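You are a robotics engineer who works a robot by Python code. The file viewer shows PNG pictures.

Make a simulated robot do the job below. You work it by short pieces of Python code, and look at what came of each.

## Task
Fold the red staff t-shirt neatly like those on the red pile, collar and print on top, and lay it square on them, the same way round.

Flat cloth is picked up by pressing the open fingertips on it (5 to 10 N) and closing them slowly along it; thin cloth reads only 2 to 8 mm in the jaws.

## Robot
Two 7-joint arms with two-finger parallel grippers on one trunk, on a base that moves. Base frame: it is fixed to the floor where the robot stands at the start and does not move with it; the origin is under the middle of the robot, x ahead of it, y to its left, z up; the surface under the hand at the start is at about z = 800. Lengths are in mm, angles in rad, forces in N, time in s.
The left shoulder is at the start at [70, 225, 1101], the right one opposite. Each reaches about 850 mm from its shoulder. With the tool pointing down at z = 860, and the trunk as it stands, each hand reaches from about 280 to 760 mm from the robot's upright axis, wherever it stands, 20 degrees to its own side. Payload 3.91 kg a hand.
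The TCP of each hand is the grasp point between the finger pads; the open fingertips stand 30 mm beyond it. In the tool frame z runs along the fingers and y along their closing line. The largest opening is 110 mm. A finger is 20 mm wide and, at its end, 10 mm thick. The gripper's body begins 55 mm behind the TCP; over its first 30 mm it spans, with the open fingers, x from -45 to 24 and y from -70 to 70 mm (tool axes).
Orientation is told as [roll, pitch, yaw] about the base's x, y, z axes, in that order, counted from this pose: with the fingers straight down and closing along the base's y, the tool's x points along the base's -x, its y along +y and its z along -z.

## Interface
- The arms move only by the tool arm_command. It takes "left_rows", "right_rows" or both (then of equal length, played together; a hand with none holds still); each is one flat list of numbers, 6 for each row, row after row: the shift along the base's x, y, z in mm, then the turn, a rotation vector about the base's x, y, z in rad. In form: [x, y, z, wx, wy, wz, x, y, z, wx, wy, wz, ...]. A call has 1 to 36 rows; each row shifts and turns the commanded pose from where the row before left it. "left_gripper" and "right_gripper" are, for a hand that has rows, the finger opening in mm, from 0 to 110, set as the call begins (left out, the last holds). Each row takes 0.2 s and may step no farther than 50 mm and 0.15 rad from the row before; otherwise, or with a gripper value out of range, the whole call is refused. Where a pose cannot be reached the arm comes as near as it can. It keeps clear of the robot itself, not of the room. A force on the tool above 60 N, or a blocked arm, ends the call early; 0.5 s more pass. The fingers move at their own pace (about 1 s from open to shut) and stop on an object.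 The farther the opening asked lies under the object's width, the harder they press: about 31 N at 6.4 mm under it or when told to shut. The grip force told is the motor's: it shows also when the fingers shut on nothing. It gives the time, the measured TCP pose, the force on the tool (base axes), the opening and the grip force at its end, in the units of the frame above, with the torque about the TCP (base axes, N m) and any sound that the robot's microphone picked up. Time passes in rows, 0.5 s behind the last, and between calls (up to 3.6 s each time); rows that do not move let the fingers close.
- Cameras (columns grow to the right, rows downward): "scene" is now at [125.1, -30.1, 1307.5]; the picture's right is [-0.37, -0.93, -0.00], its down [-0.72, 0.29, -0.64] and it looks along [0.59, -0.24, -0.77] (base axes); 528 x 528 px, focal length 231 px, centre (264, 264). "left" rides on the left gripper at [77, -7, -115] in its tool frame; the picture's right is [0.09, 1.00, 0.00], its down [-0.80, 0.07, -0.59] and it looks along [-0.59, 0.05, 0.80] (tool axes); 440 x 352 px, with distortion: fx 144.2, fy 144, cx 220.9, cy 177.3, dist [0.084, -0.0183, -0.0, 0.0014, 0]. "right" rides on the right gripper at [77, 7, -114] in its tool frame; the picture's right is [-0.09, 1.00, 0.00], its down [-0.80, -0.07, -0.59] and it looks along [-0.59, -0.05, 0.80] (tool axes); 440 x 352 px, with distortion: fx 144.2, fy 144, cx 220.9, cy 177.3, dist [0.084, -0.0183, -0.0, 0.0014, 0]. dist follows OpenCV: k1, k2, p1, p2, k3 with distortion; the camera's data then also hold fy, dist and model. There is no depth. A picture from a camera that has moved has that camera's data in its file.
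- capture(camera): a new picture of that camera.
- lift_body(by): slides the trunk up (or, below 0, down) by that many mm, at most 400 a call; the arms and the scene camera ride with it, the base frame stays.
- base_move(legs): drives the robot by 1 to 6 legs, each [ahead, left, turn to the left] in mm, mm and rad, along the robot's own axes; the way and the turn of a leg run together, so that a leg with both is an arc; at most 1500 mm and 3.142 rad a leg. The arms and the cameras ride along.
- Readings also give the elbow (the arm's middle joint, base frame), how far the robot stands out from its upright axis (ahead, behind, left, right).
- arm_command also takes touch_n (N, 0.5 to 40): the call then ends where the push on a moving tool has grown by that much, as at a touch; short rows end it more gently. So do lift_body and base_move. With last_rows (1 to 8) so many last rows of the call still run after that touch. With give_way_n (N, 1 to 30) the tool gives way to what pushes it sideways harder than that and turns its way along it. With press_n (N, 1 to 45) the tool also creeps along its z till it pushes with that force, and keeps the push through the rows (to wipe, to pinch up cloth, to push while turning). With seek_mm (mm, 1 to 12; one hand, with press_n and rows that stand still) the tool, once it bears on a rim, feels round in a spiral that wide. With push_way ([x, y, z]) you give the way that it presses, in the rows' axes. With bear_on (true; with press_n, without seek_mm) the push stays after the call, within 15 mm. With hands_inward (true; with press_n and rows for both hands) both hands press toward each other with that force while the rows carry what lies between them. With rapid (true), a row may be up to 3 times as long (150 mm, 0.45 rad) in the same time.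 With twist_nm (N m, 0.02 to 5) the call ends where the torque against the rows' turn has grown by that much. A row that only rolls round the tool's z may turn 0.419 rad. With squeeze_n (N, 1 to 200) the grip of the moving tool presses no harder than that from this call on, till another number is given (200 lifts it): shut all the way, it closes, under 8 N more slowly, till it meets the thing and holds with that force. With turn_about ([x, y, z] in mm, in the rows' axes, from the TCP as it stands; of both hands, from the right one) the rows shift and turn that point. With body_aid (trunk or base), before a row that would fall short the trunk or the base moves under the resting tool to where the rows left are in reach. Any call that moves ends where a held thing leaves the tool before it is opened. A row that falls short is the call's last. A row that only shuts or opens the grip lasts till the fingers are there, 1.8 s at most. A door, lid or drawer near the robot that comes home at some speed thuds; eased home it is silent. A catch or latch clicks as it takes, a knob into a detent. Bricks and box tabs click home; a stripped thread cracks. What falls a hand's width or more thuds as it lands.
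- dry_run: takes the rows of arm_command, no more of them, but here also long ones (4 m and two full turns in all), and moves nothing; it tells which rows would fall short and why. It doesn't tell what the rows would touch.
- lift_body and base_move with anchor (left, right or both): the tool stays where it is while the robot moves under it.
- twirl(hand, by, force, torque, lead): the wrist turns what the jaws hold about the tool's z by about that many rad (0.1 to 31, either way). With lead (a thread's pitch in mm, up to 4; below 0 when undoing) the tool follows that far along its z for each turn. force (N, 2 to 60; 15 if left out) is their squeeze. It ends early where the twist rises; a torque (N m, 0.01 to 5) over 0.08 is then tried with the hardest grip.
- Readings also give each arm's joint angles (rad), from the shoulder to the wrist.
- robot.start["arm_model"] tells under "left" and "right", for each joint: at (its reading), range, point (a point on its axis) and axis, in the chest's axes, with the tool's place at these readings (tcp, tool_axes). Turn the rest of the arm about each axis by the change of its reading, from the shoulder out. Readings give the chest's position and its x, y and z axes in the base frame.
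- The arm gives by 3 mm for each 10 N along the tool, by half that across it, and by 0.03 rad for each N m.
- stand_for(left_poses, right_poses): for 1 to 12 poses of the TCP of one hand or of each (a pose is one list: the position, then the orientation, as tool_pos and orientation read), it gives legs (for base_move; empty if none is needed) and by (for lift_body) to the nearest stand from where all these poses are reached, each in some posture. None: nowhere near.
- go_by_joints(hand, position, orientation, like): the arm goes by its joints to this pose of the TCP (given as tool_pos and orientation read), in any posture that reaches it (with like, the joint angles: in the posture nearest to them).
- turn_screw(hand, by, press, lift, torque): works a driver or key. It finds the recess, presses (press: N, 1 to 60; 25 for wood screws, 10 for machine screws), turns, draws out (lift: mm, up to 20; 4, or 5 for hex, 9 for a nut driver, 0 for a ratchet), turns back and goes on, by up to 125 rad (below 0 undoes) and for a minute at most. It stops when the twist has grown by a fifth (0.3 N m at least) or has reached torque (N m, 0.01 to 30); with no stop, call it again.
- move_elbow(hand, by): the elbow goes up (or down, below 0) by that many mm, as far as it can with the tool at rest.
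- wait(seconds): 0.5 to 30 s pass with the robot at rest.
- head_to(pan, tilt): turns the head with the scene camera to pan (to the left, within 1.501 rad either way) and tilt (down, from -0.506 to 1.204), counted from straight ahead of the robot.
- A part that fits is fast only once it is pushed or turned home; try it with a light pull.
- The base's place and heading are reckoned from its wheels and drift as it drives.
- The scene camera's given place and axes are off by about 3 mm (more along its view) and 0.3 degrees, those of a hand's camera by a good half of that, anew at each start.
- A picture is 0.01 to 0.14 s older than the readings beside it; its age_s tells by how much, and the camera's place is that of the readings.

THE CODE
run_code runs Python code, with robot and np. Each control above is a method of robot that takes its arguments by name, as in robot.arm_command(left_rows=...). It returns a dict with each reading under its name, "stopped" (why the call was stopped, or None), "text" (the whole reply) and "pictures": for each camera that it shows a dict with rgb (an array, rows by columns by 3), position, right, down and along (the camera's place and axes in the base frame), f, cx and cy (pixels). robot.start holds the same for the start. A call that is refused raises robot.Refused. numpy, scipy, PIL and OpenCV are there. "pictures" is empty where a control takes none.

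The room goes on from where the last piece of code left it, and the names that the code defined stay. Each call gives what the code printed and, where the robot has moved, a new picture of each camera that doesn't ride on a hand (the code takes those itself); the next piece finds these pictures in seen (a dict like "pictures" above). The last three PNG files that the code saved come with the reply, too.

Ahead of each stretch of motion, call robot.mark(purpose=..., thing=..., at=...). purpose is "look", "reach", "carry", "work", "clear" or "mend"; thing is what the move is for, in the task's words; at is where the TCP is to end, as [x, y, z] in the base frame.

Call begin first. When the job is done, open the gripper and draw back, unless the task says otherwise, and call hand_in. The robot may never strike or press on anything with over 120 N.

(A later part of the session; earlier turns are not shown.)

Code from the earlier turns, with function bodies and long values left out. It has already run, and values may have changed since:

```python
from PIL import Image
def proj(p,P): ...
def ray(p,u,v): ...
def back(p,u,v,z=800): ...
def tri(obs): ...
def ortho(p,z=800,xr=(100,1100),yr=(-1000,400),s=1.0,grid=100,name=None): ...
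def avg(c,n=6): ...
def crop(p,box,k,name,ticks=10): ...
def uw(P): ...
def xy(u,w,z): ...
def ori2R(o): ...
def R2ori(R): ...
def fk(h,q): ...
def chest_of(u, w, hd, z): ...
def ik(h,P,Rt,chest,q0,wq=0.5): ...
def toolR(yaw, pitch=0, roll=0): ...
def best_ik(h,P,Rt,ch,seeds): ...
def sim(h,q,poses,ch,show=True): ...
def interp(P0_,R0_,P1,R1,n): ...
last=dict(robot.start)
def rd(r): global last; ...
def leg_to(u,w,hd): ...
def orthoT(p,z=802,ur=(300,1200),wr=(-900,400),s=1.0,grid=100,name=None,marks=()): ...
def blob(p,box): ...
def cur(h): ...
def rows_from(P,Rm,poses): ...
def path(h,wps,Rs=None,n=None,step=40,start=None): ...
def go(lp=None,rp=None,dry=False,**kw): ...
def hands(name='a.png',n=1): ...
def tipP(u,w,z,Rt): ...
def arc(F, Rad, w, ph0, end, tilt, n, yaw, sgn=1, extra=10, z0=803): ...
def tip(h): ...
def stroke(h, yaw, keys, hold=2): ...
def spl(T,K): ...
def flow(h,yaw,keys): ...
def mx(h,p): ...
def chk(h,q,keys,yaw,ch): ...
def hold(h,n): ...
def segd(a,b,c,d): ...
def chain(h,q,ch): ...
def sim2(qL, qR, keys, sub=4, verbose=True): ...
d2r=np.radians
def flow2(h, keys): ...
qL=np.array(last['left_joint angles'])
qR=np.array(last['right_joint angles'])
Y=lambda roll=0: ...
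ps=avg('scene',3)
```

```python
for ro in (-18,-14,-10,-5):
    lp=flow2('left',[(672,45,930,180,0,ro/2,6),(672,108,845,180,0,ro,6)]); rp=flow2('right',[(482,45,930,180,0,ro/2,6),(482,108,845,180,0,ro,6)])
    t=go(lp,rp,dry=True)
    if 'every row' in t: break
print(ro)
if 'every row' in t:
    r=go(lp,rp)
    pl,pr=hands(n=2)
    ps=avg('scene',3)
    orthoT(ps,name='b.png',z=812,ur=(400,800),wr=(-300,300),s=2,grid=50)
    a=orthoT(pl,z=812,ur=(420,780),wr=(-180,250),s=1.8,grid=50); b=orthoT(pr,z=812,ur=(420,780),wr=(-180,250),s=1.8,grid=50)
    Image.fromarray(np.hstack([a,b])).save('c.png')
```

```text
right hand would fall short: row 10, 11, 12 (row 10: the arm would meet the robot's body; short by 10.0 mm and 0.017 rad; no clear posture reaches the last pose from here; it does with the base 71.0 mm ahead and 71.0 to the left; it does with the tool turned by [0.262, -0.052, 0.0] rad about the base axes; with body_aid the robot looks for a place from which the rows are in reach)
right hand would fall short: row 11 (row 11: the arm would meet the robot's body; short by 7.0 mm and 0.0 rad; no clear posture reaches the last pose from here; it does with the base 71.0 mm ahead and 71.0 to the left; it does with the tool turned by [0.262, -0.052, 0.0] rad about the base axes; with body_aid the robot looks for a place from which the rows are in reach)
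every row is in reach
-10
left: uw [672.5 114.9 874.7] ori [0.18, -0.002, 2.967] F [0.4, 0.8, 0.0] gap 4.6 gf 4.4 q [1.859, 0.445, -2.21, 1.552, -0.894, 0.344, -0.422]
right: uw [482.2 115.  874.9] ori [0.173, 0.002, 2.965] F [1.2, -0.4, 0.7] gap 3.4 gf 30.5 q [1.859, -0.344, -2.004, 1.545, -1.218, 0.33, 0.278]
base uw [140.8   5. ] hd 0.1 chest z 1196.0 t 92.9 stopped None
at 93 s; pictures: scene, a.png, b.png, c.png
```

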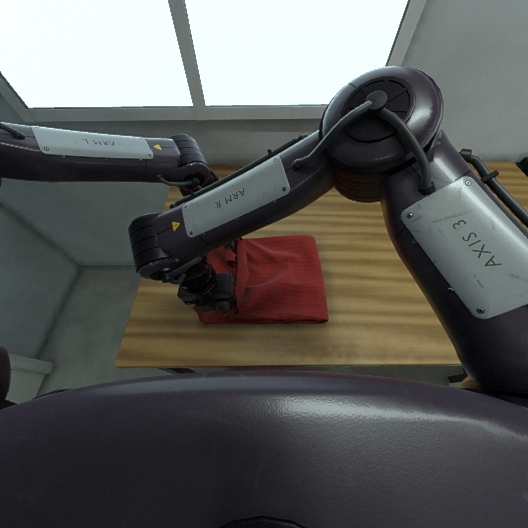

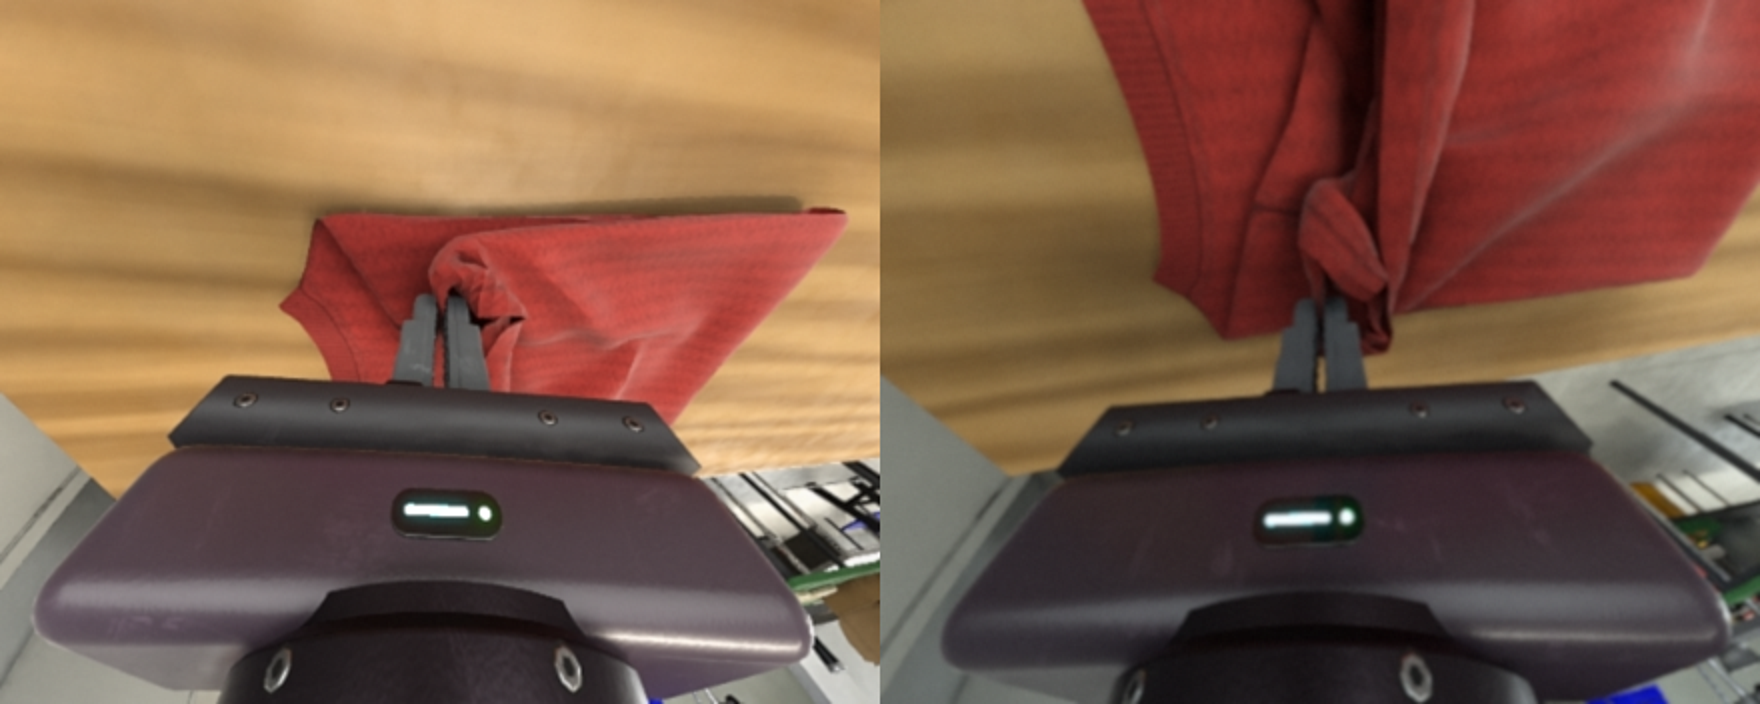

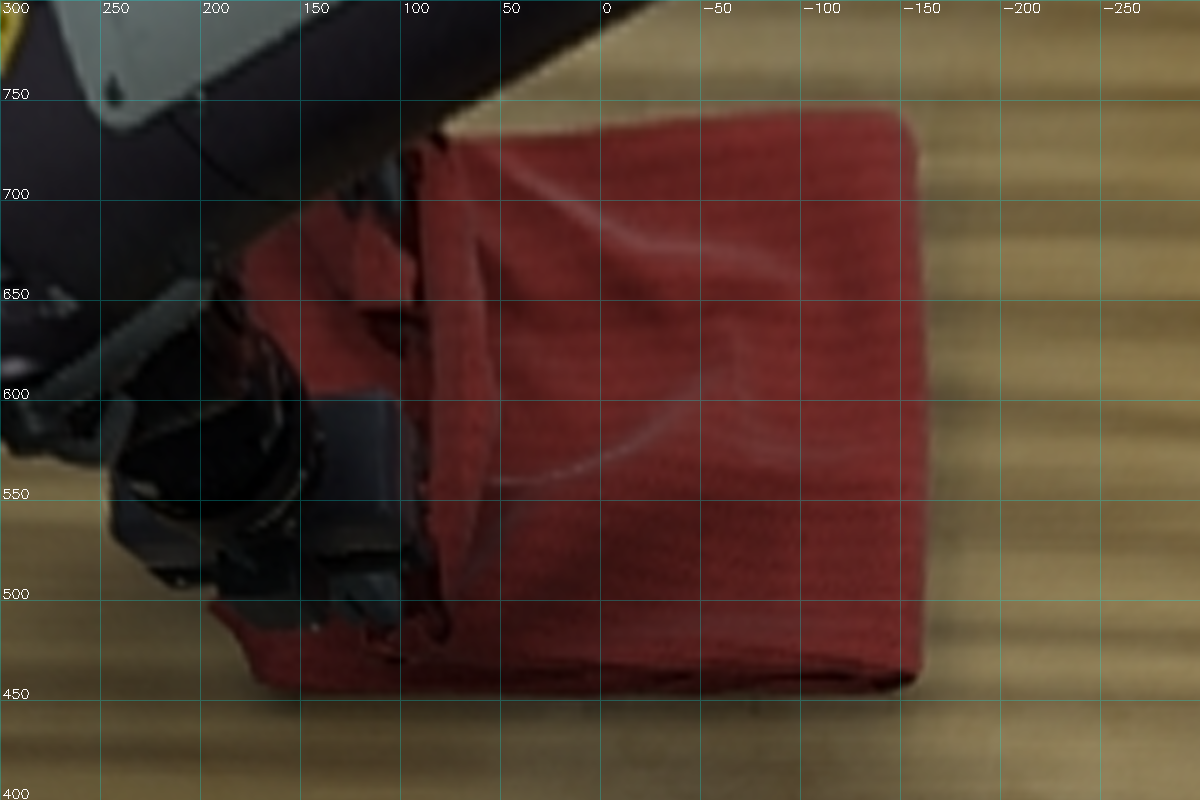

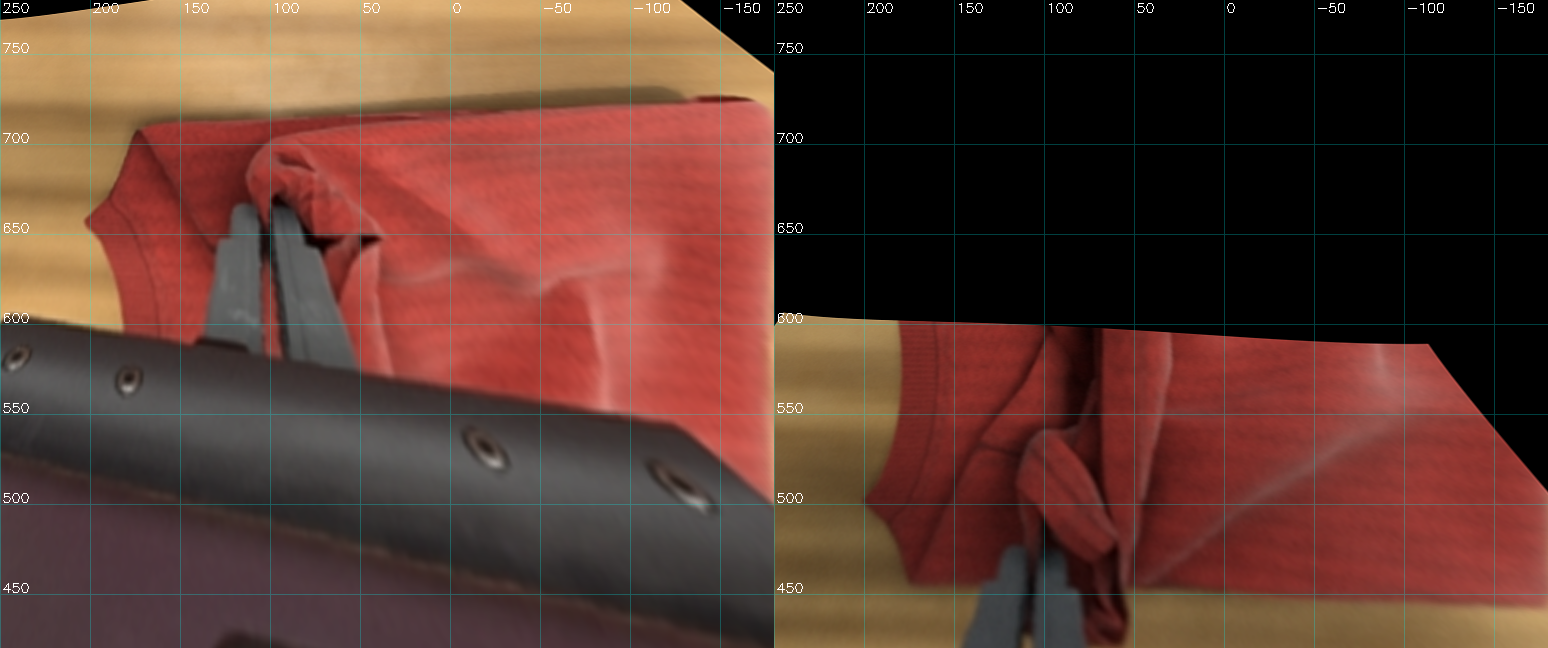

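```python
lp=flow2('left',[(673,133,836,180,0,-2,3)]); rp=flow2('right',[(484,133,836,180,0,-2,3)])
t=go(lp,rp,dry=True)
if 'every row' in t:
    r=go(lp,rp)
    lp=hold('left',2)+flow2('left',[(673,150,824,180,0,5,3),(673,215,820,180,0,22,6),(673,215,865,180,0,24,2),(673,170,910,180,0,15,3)])
    rp=hold('right',2)+flow2('right',[(484,150,824,180,0,5,3),(484,215,820,180,0,22,6),(484,215,865,180,0,24,2),(484,170,910,180,0,15,3)])
    print(mx('left',lp))
    t=go(lp,rp,dry=True)
    if 'every row' in t:
        robot.mark(purpose='clear',thing='red staff t-shirt: let go of the hem and unroll it',at=lp[-1][0].tolist())
        r=go(lp,rp,left_gripper=22,right_gripper=22)
    pl,pr=hands(n=2)
    ps=avg('scene',3)
    orthoT(ps,name='b.png',z=812,ur=(400,800),wr=(-300,300),s=2,grid=50)
    a=orthoT(pl,z=812,ur=(420,780),wr=(-180,250),s=1.8,grid=50); b=orthoT(pr,z=812,ur=(420,780),wr=(-180,250),s=1.8,grid=50)
    Image.fromarray(np.hstack([a,b])).save('c.png')
```

```text
every row is in reach
left: uw [673.4 134.1 866.5] ori [0.031, 0.0, 2.957] F [-0.2, -0.5, -0.2] gap 4.6 gf 4.1 q [1.834, 0.389, -2.197, 1.506, -1.03, 0.284, -0.456]
right: uw [484.4 134.8 865.7] ori [0.04, -0.002, 2.965] F [-0.1, -1.1, 1.3] gap 3.4 gf 31.0 q [1.815, -0.29, -1.995, 1.569, -1.117, 0.243, 0.283]
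base uw [140.9   4.9] hd 0.1 chest z 1196.7 t 93.9 stopped None
(np.float64(26.9), np.float64(0.065))
every row is in reach
left: uw [672.3 162.5 938.4] ori [-0.258, 0.0, 2.962] F [-1.1, -0.2, 0.0] gap 22.4 gf 0.0 q [1.974, 0.264, -2.194, 1.478, -1.346, 0.323, -0.466]
right: uw [483.  161.5 938.9] ori [-0.265, 0.003, 2.962] F [0.1, 1.3, 0.5] gap 21.5 gf 0.0 q [1.862, -0.052, -1.82, 1.78, -0.993, 0.147, 0.311]
base uw [140.8   5. ] hd 0.1 chest z 1196.1 t 97.9 stopped None
at 98 s; pictures: scene, a.png, b.png, c.png
```

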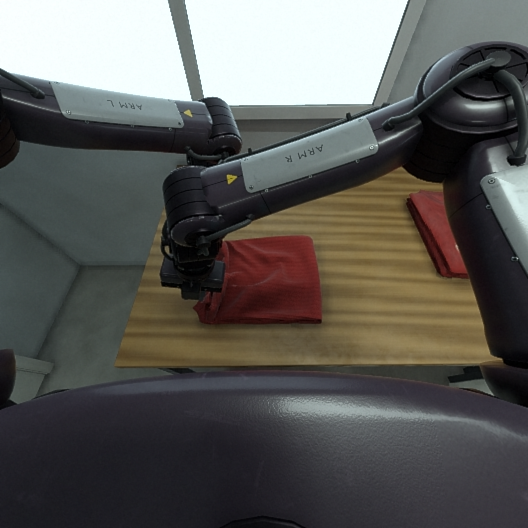

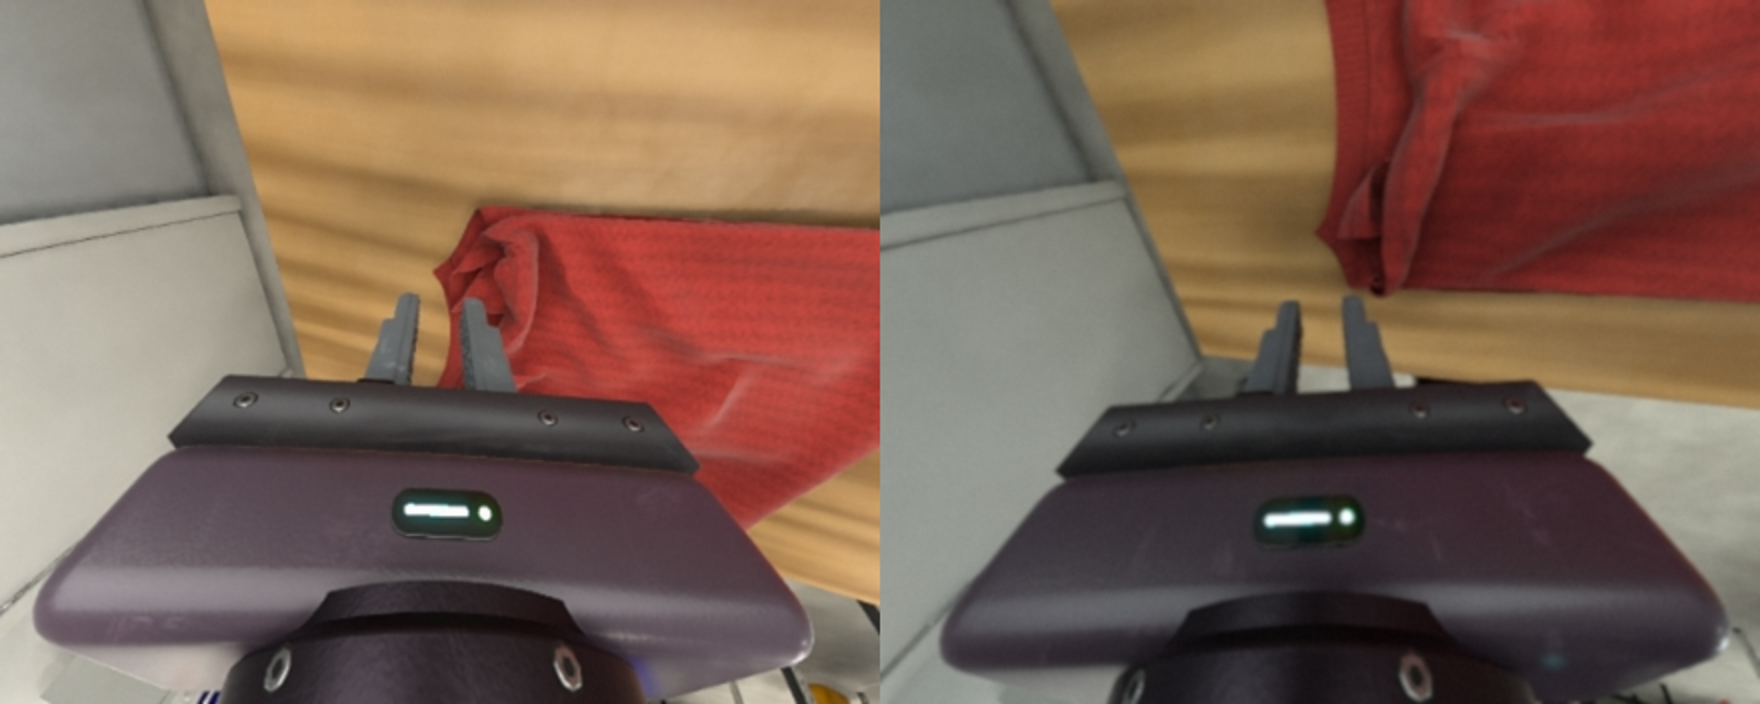

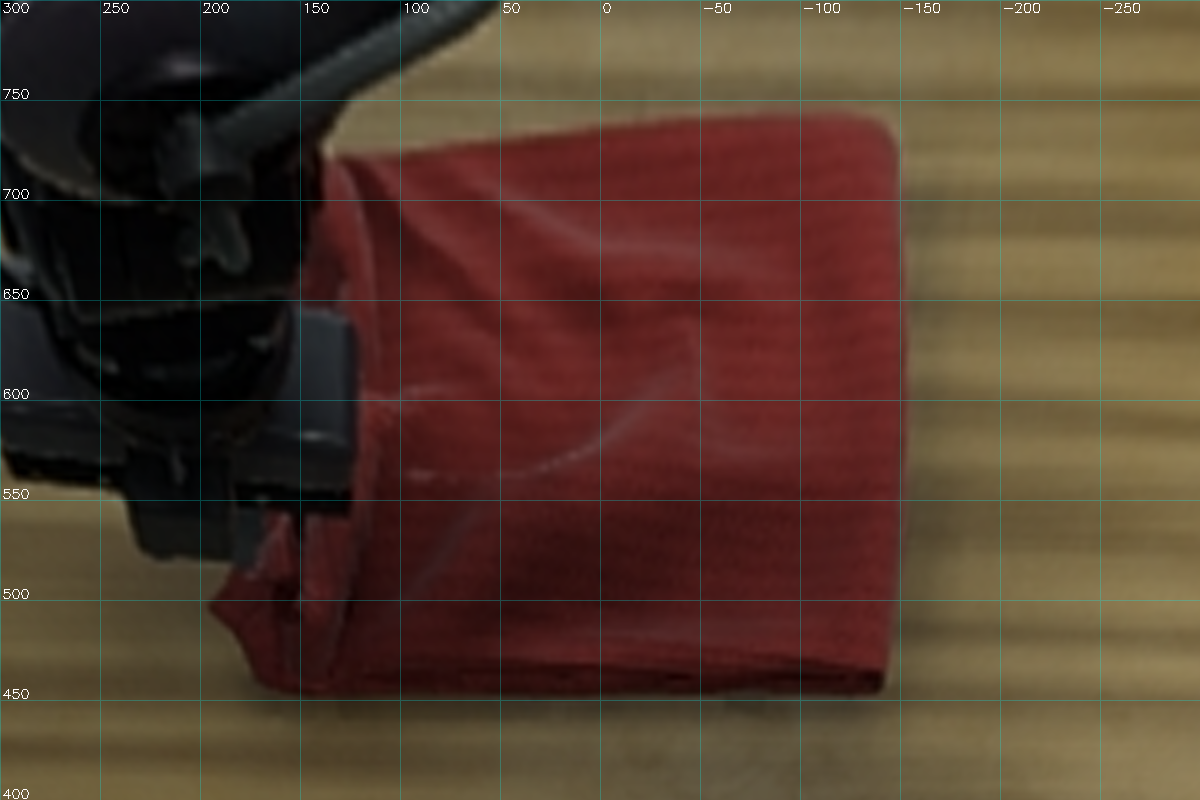

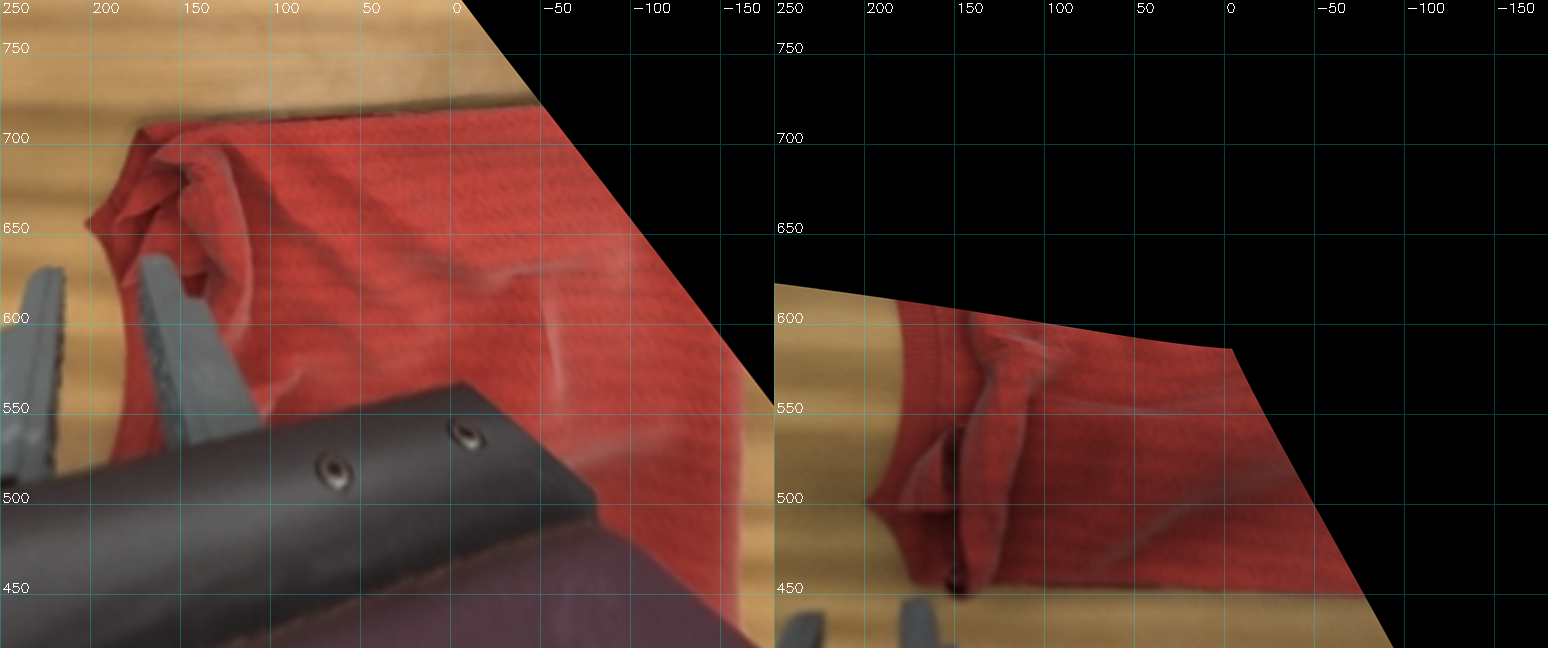

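```python
pl=avg('left',5);pr=avg('right',5);ps=avg('scene',5)
crop(pl,(200,90,320,205),8,'a.png',20);crop(pr,(200,0,330,160),6,'b.png',20);crop(ps,(180,225,335,335),8,'c.png',20)
```

```text
at 98 s; pictures: a.png, b.png, c.png
```

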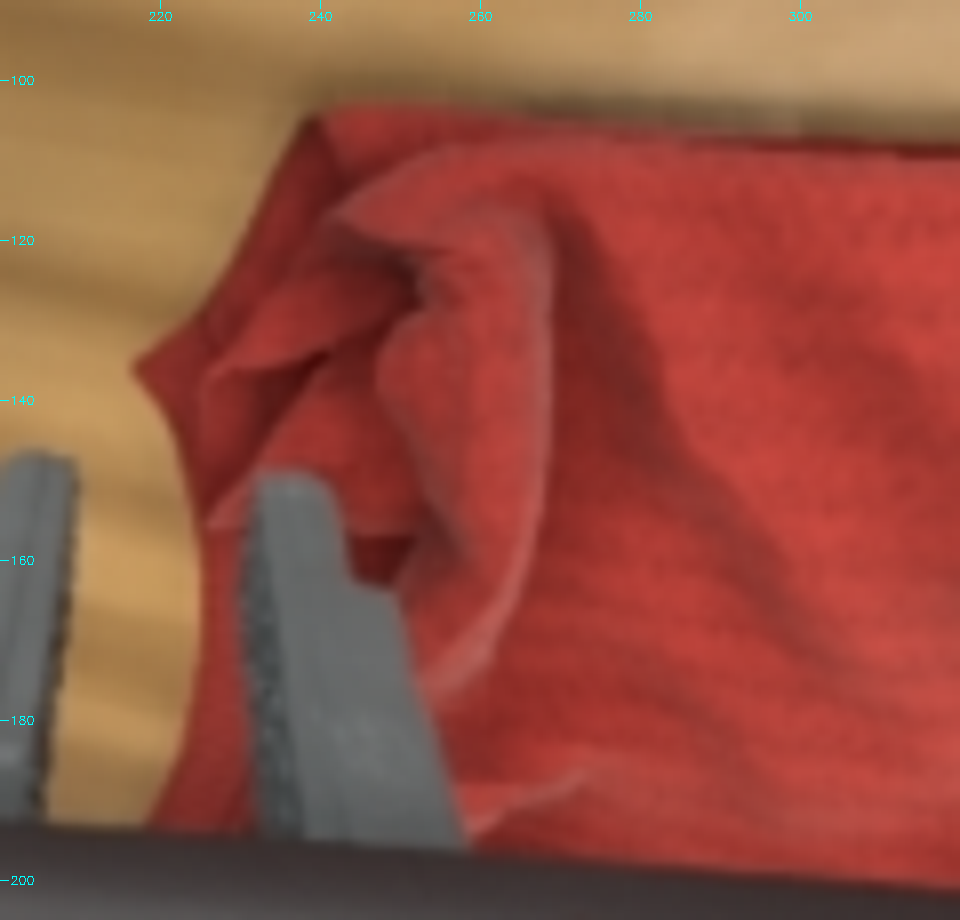

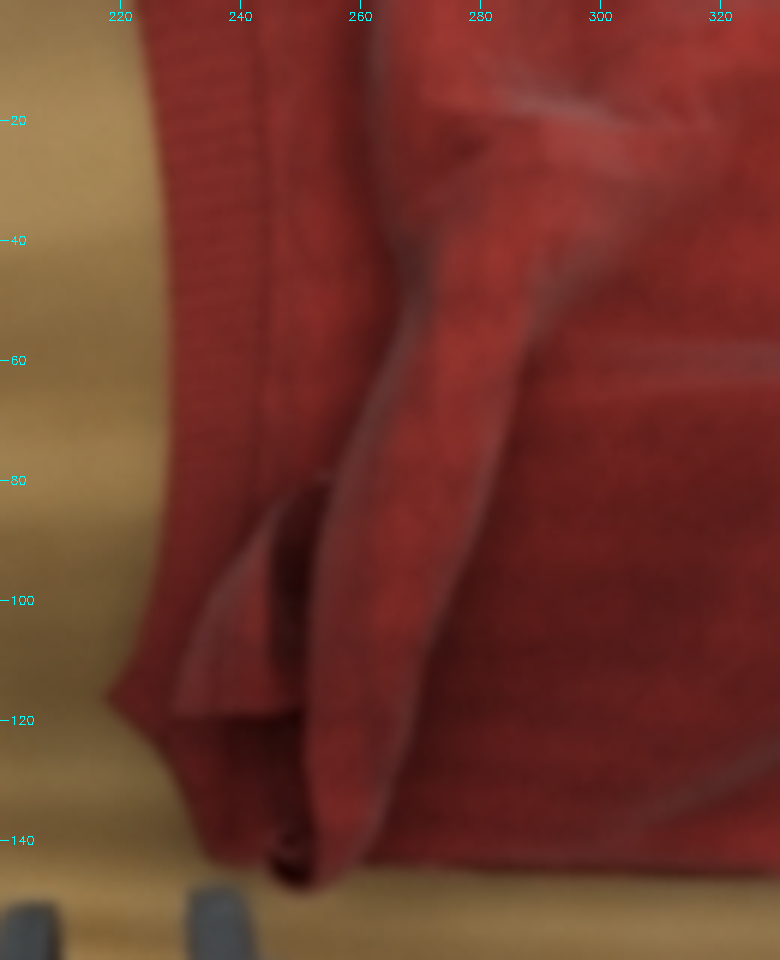

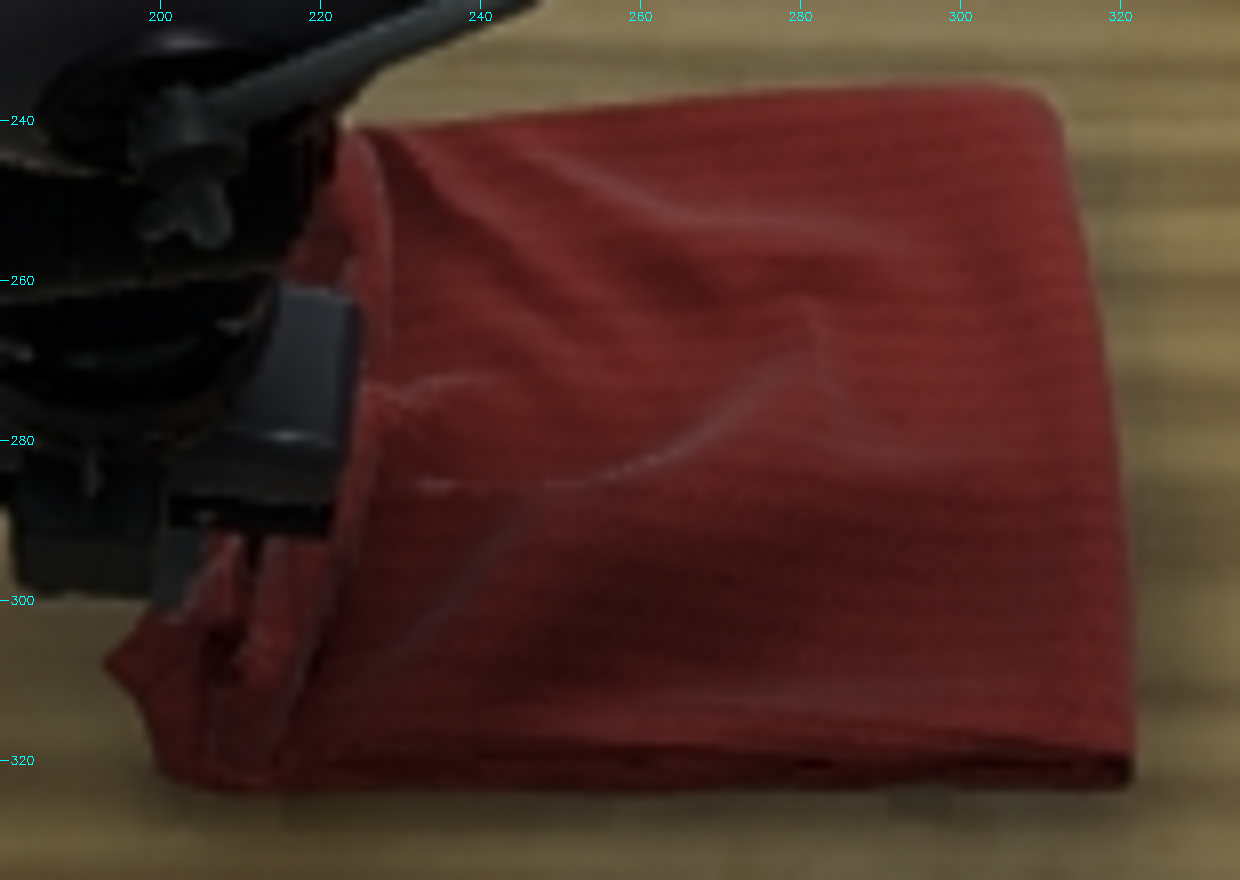

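```python
def ks(u): return [(u,85,865,180,0,2,4),(u,68,822,180,0,0,3),(u,120,816,180,0,6,4),(u,212,813,180,0,21,7),(u,215,860,180,0,23,2),(u,130,915,180,0,10,4)]
lp=flow2('left',ks(672)); rp=flow2('right',ks(487))
print(mx('left',lp))
t=go(lp,rp,dry=True)
if 'every row' in t:
    robot.mark(purpose='mend',thing='red staff t-shirt: smooth the hem flat',at=lp[17][0].tolist())
    r=go(lp,rp,left_gripper=0,right_gripper=0)
    pl,pr=hands(n=2)
    ps=avg('scene',3)
    orthoT(ps,name='b.png',z=812,ur=(400,800),wr=(-300,300),s=2,grid=50)
    a=orthoT(pl,z=812,ur=(420,780),wr=(-180,250),s=1.8,grid=50); b=orthoT(pr,z=812,ur=(420,780),wr=(-180,250),s=1.8,grid=50)
    Image.fromarray(np.hstack([a,b])).save('c.png')
```

```text
(np.float64(29.3), np.float64(0.075))
every row is in reach
left: uw [672.2 124.6 944.4] ori [-0.176, 0.004, 2.967] F [-0.5, -1.1, 0.0] gap 0.0 gf 21.0 q [2.007, 0.218, -2.199, 1.48, -1.262, 0.4, -0.4]
right: uw [487.9 124.1 944.9] ori [-0.174, -0.003, 2.96] F [0.2, 1.0, 0.6] gap 0.0 gf 23.5 q [1.922, -0.007, -1.838, 1.827, -1.049, 0.22, 0.309]
base uw [140.8   5. ] hd 0.1 chest z 1195.4 t 103.2 stopped None
at 103 s; pictures: scene, a.png, b.png, c.png
```

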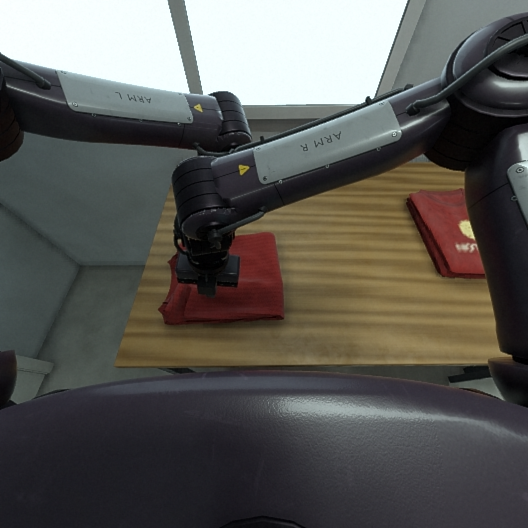

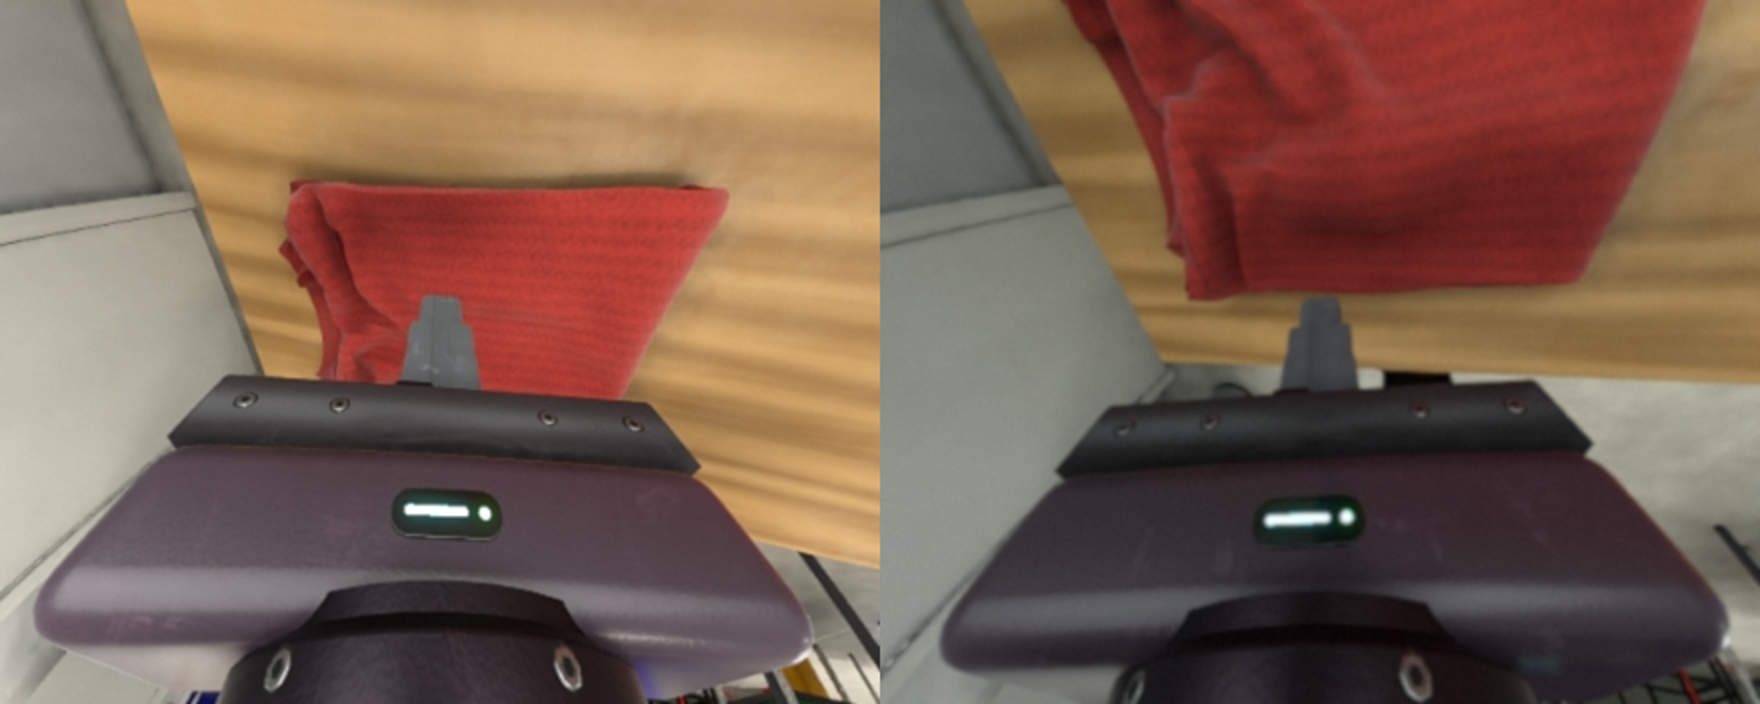

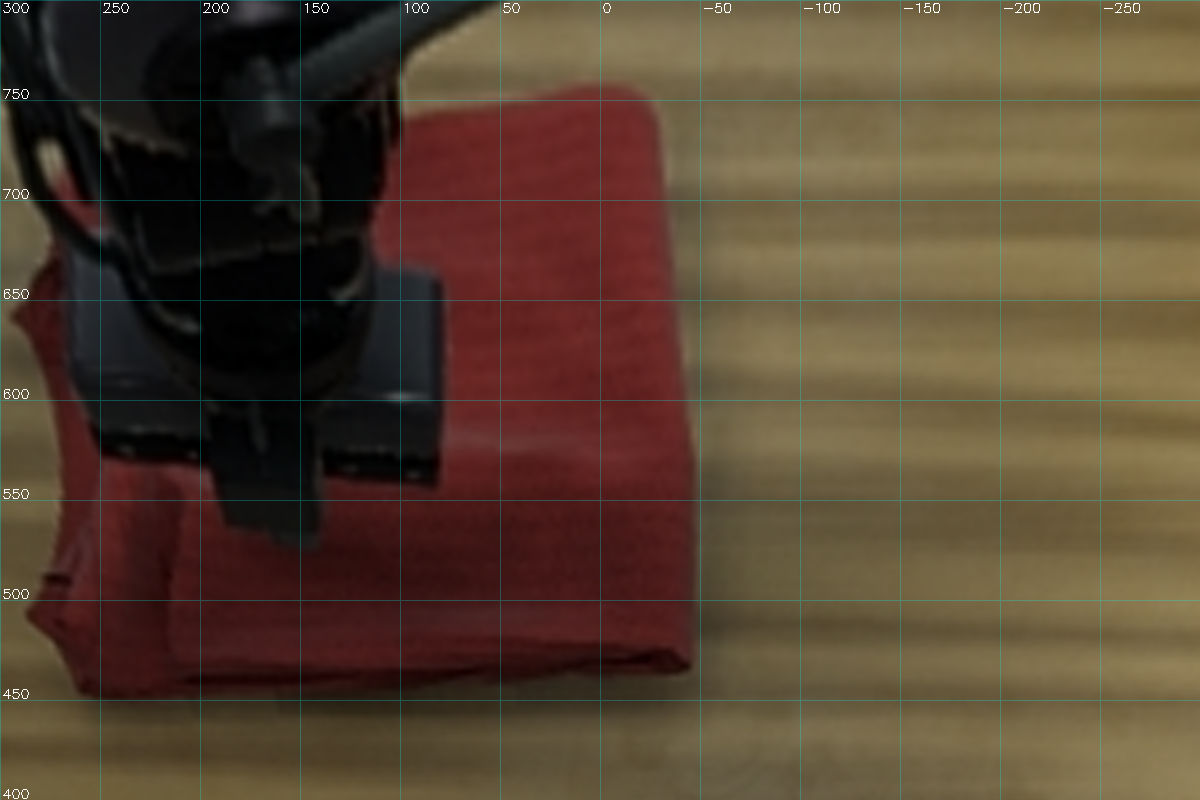

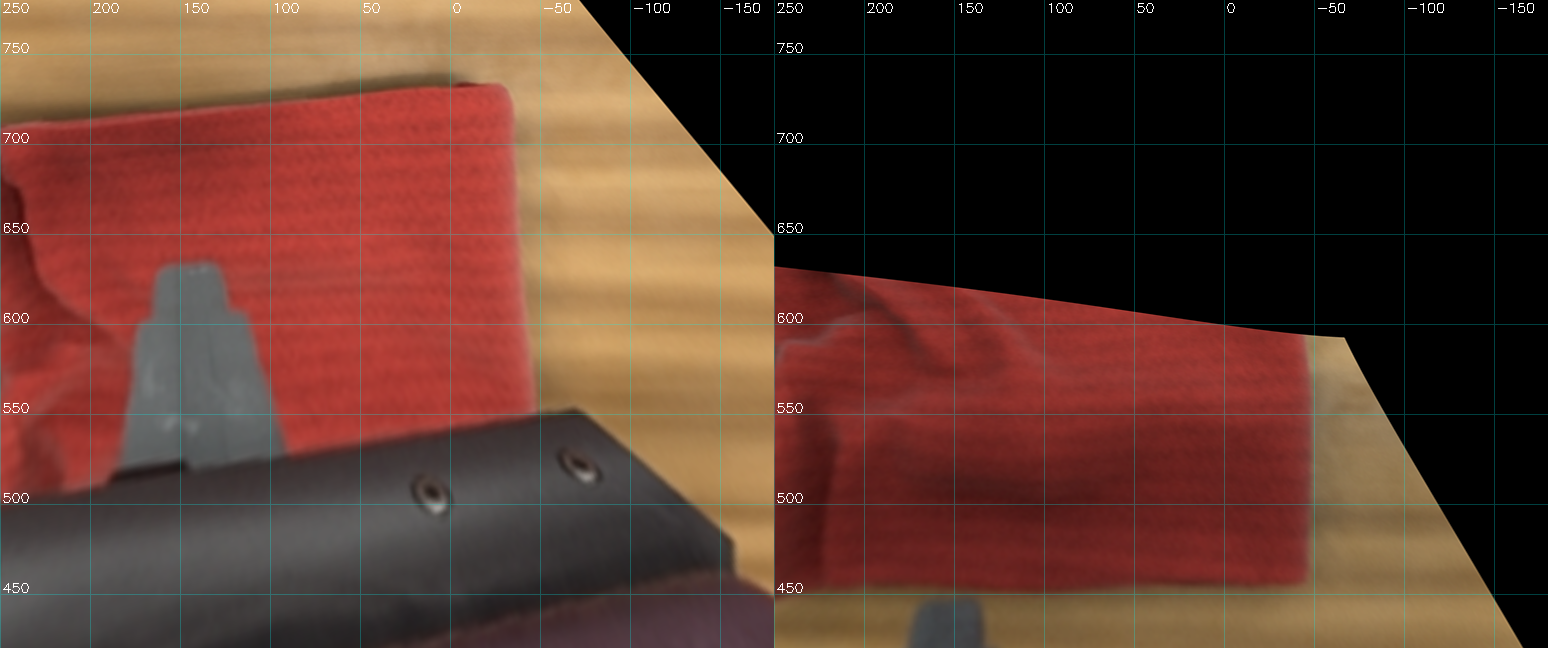

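```python
lp=flow2('left',[(690,-25,895,180,0,0,7)]); rp=flow2('right',[(492,-35,895,180,0,0,7)])
t=go(lp,rp,dry=True)
if 'every row' in t:
    robot.mark(purpose='reach',thing='folded red t-shirt (fold end)',at=xy(690,-25,840).tolist())
    r=go(lp,rp,left_gripper=66,right_gripper=66)
    pl,pr=hands(n=4)
    ps=avg('scene',5)
    crop(ps,(145,215,305,335),8,'c.png',20)
    orthoT(ps,name='b.png',z=812,ur=(400,800),wr=(-150,380),s=2,grid=50)
```

```text
every row is in reach
left: uw [689.4 -25.  925.3] ori [-0.002, -0.005, 2.965] F [0.1, -0.6, -0.1] gap 66.3 gf 0.0 q [1.85, -0.082, -2.091, 1.119, -1.192, 0.482, -0.347]
right: uw [491.5 -34.9 924.7] ori [0.002, 0.0, 2.967] F [0.2, 0.3, 0.5] gap 65.9 gf 0.0 q [1.981, 0.328, -1.988, 2.126, -1.138, 0.185, 0.182]
base uw [140.8   5. ] hd 0.1 chest z 1196.0 t 105.8 stopped None
at 106 s; pictures: scene, a.png, c.png, b.png
```

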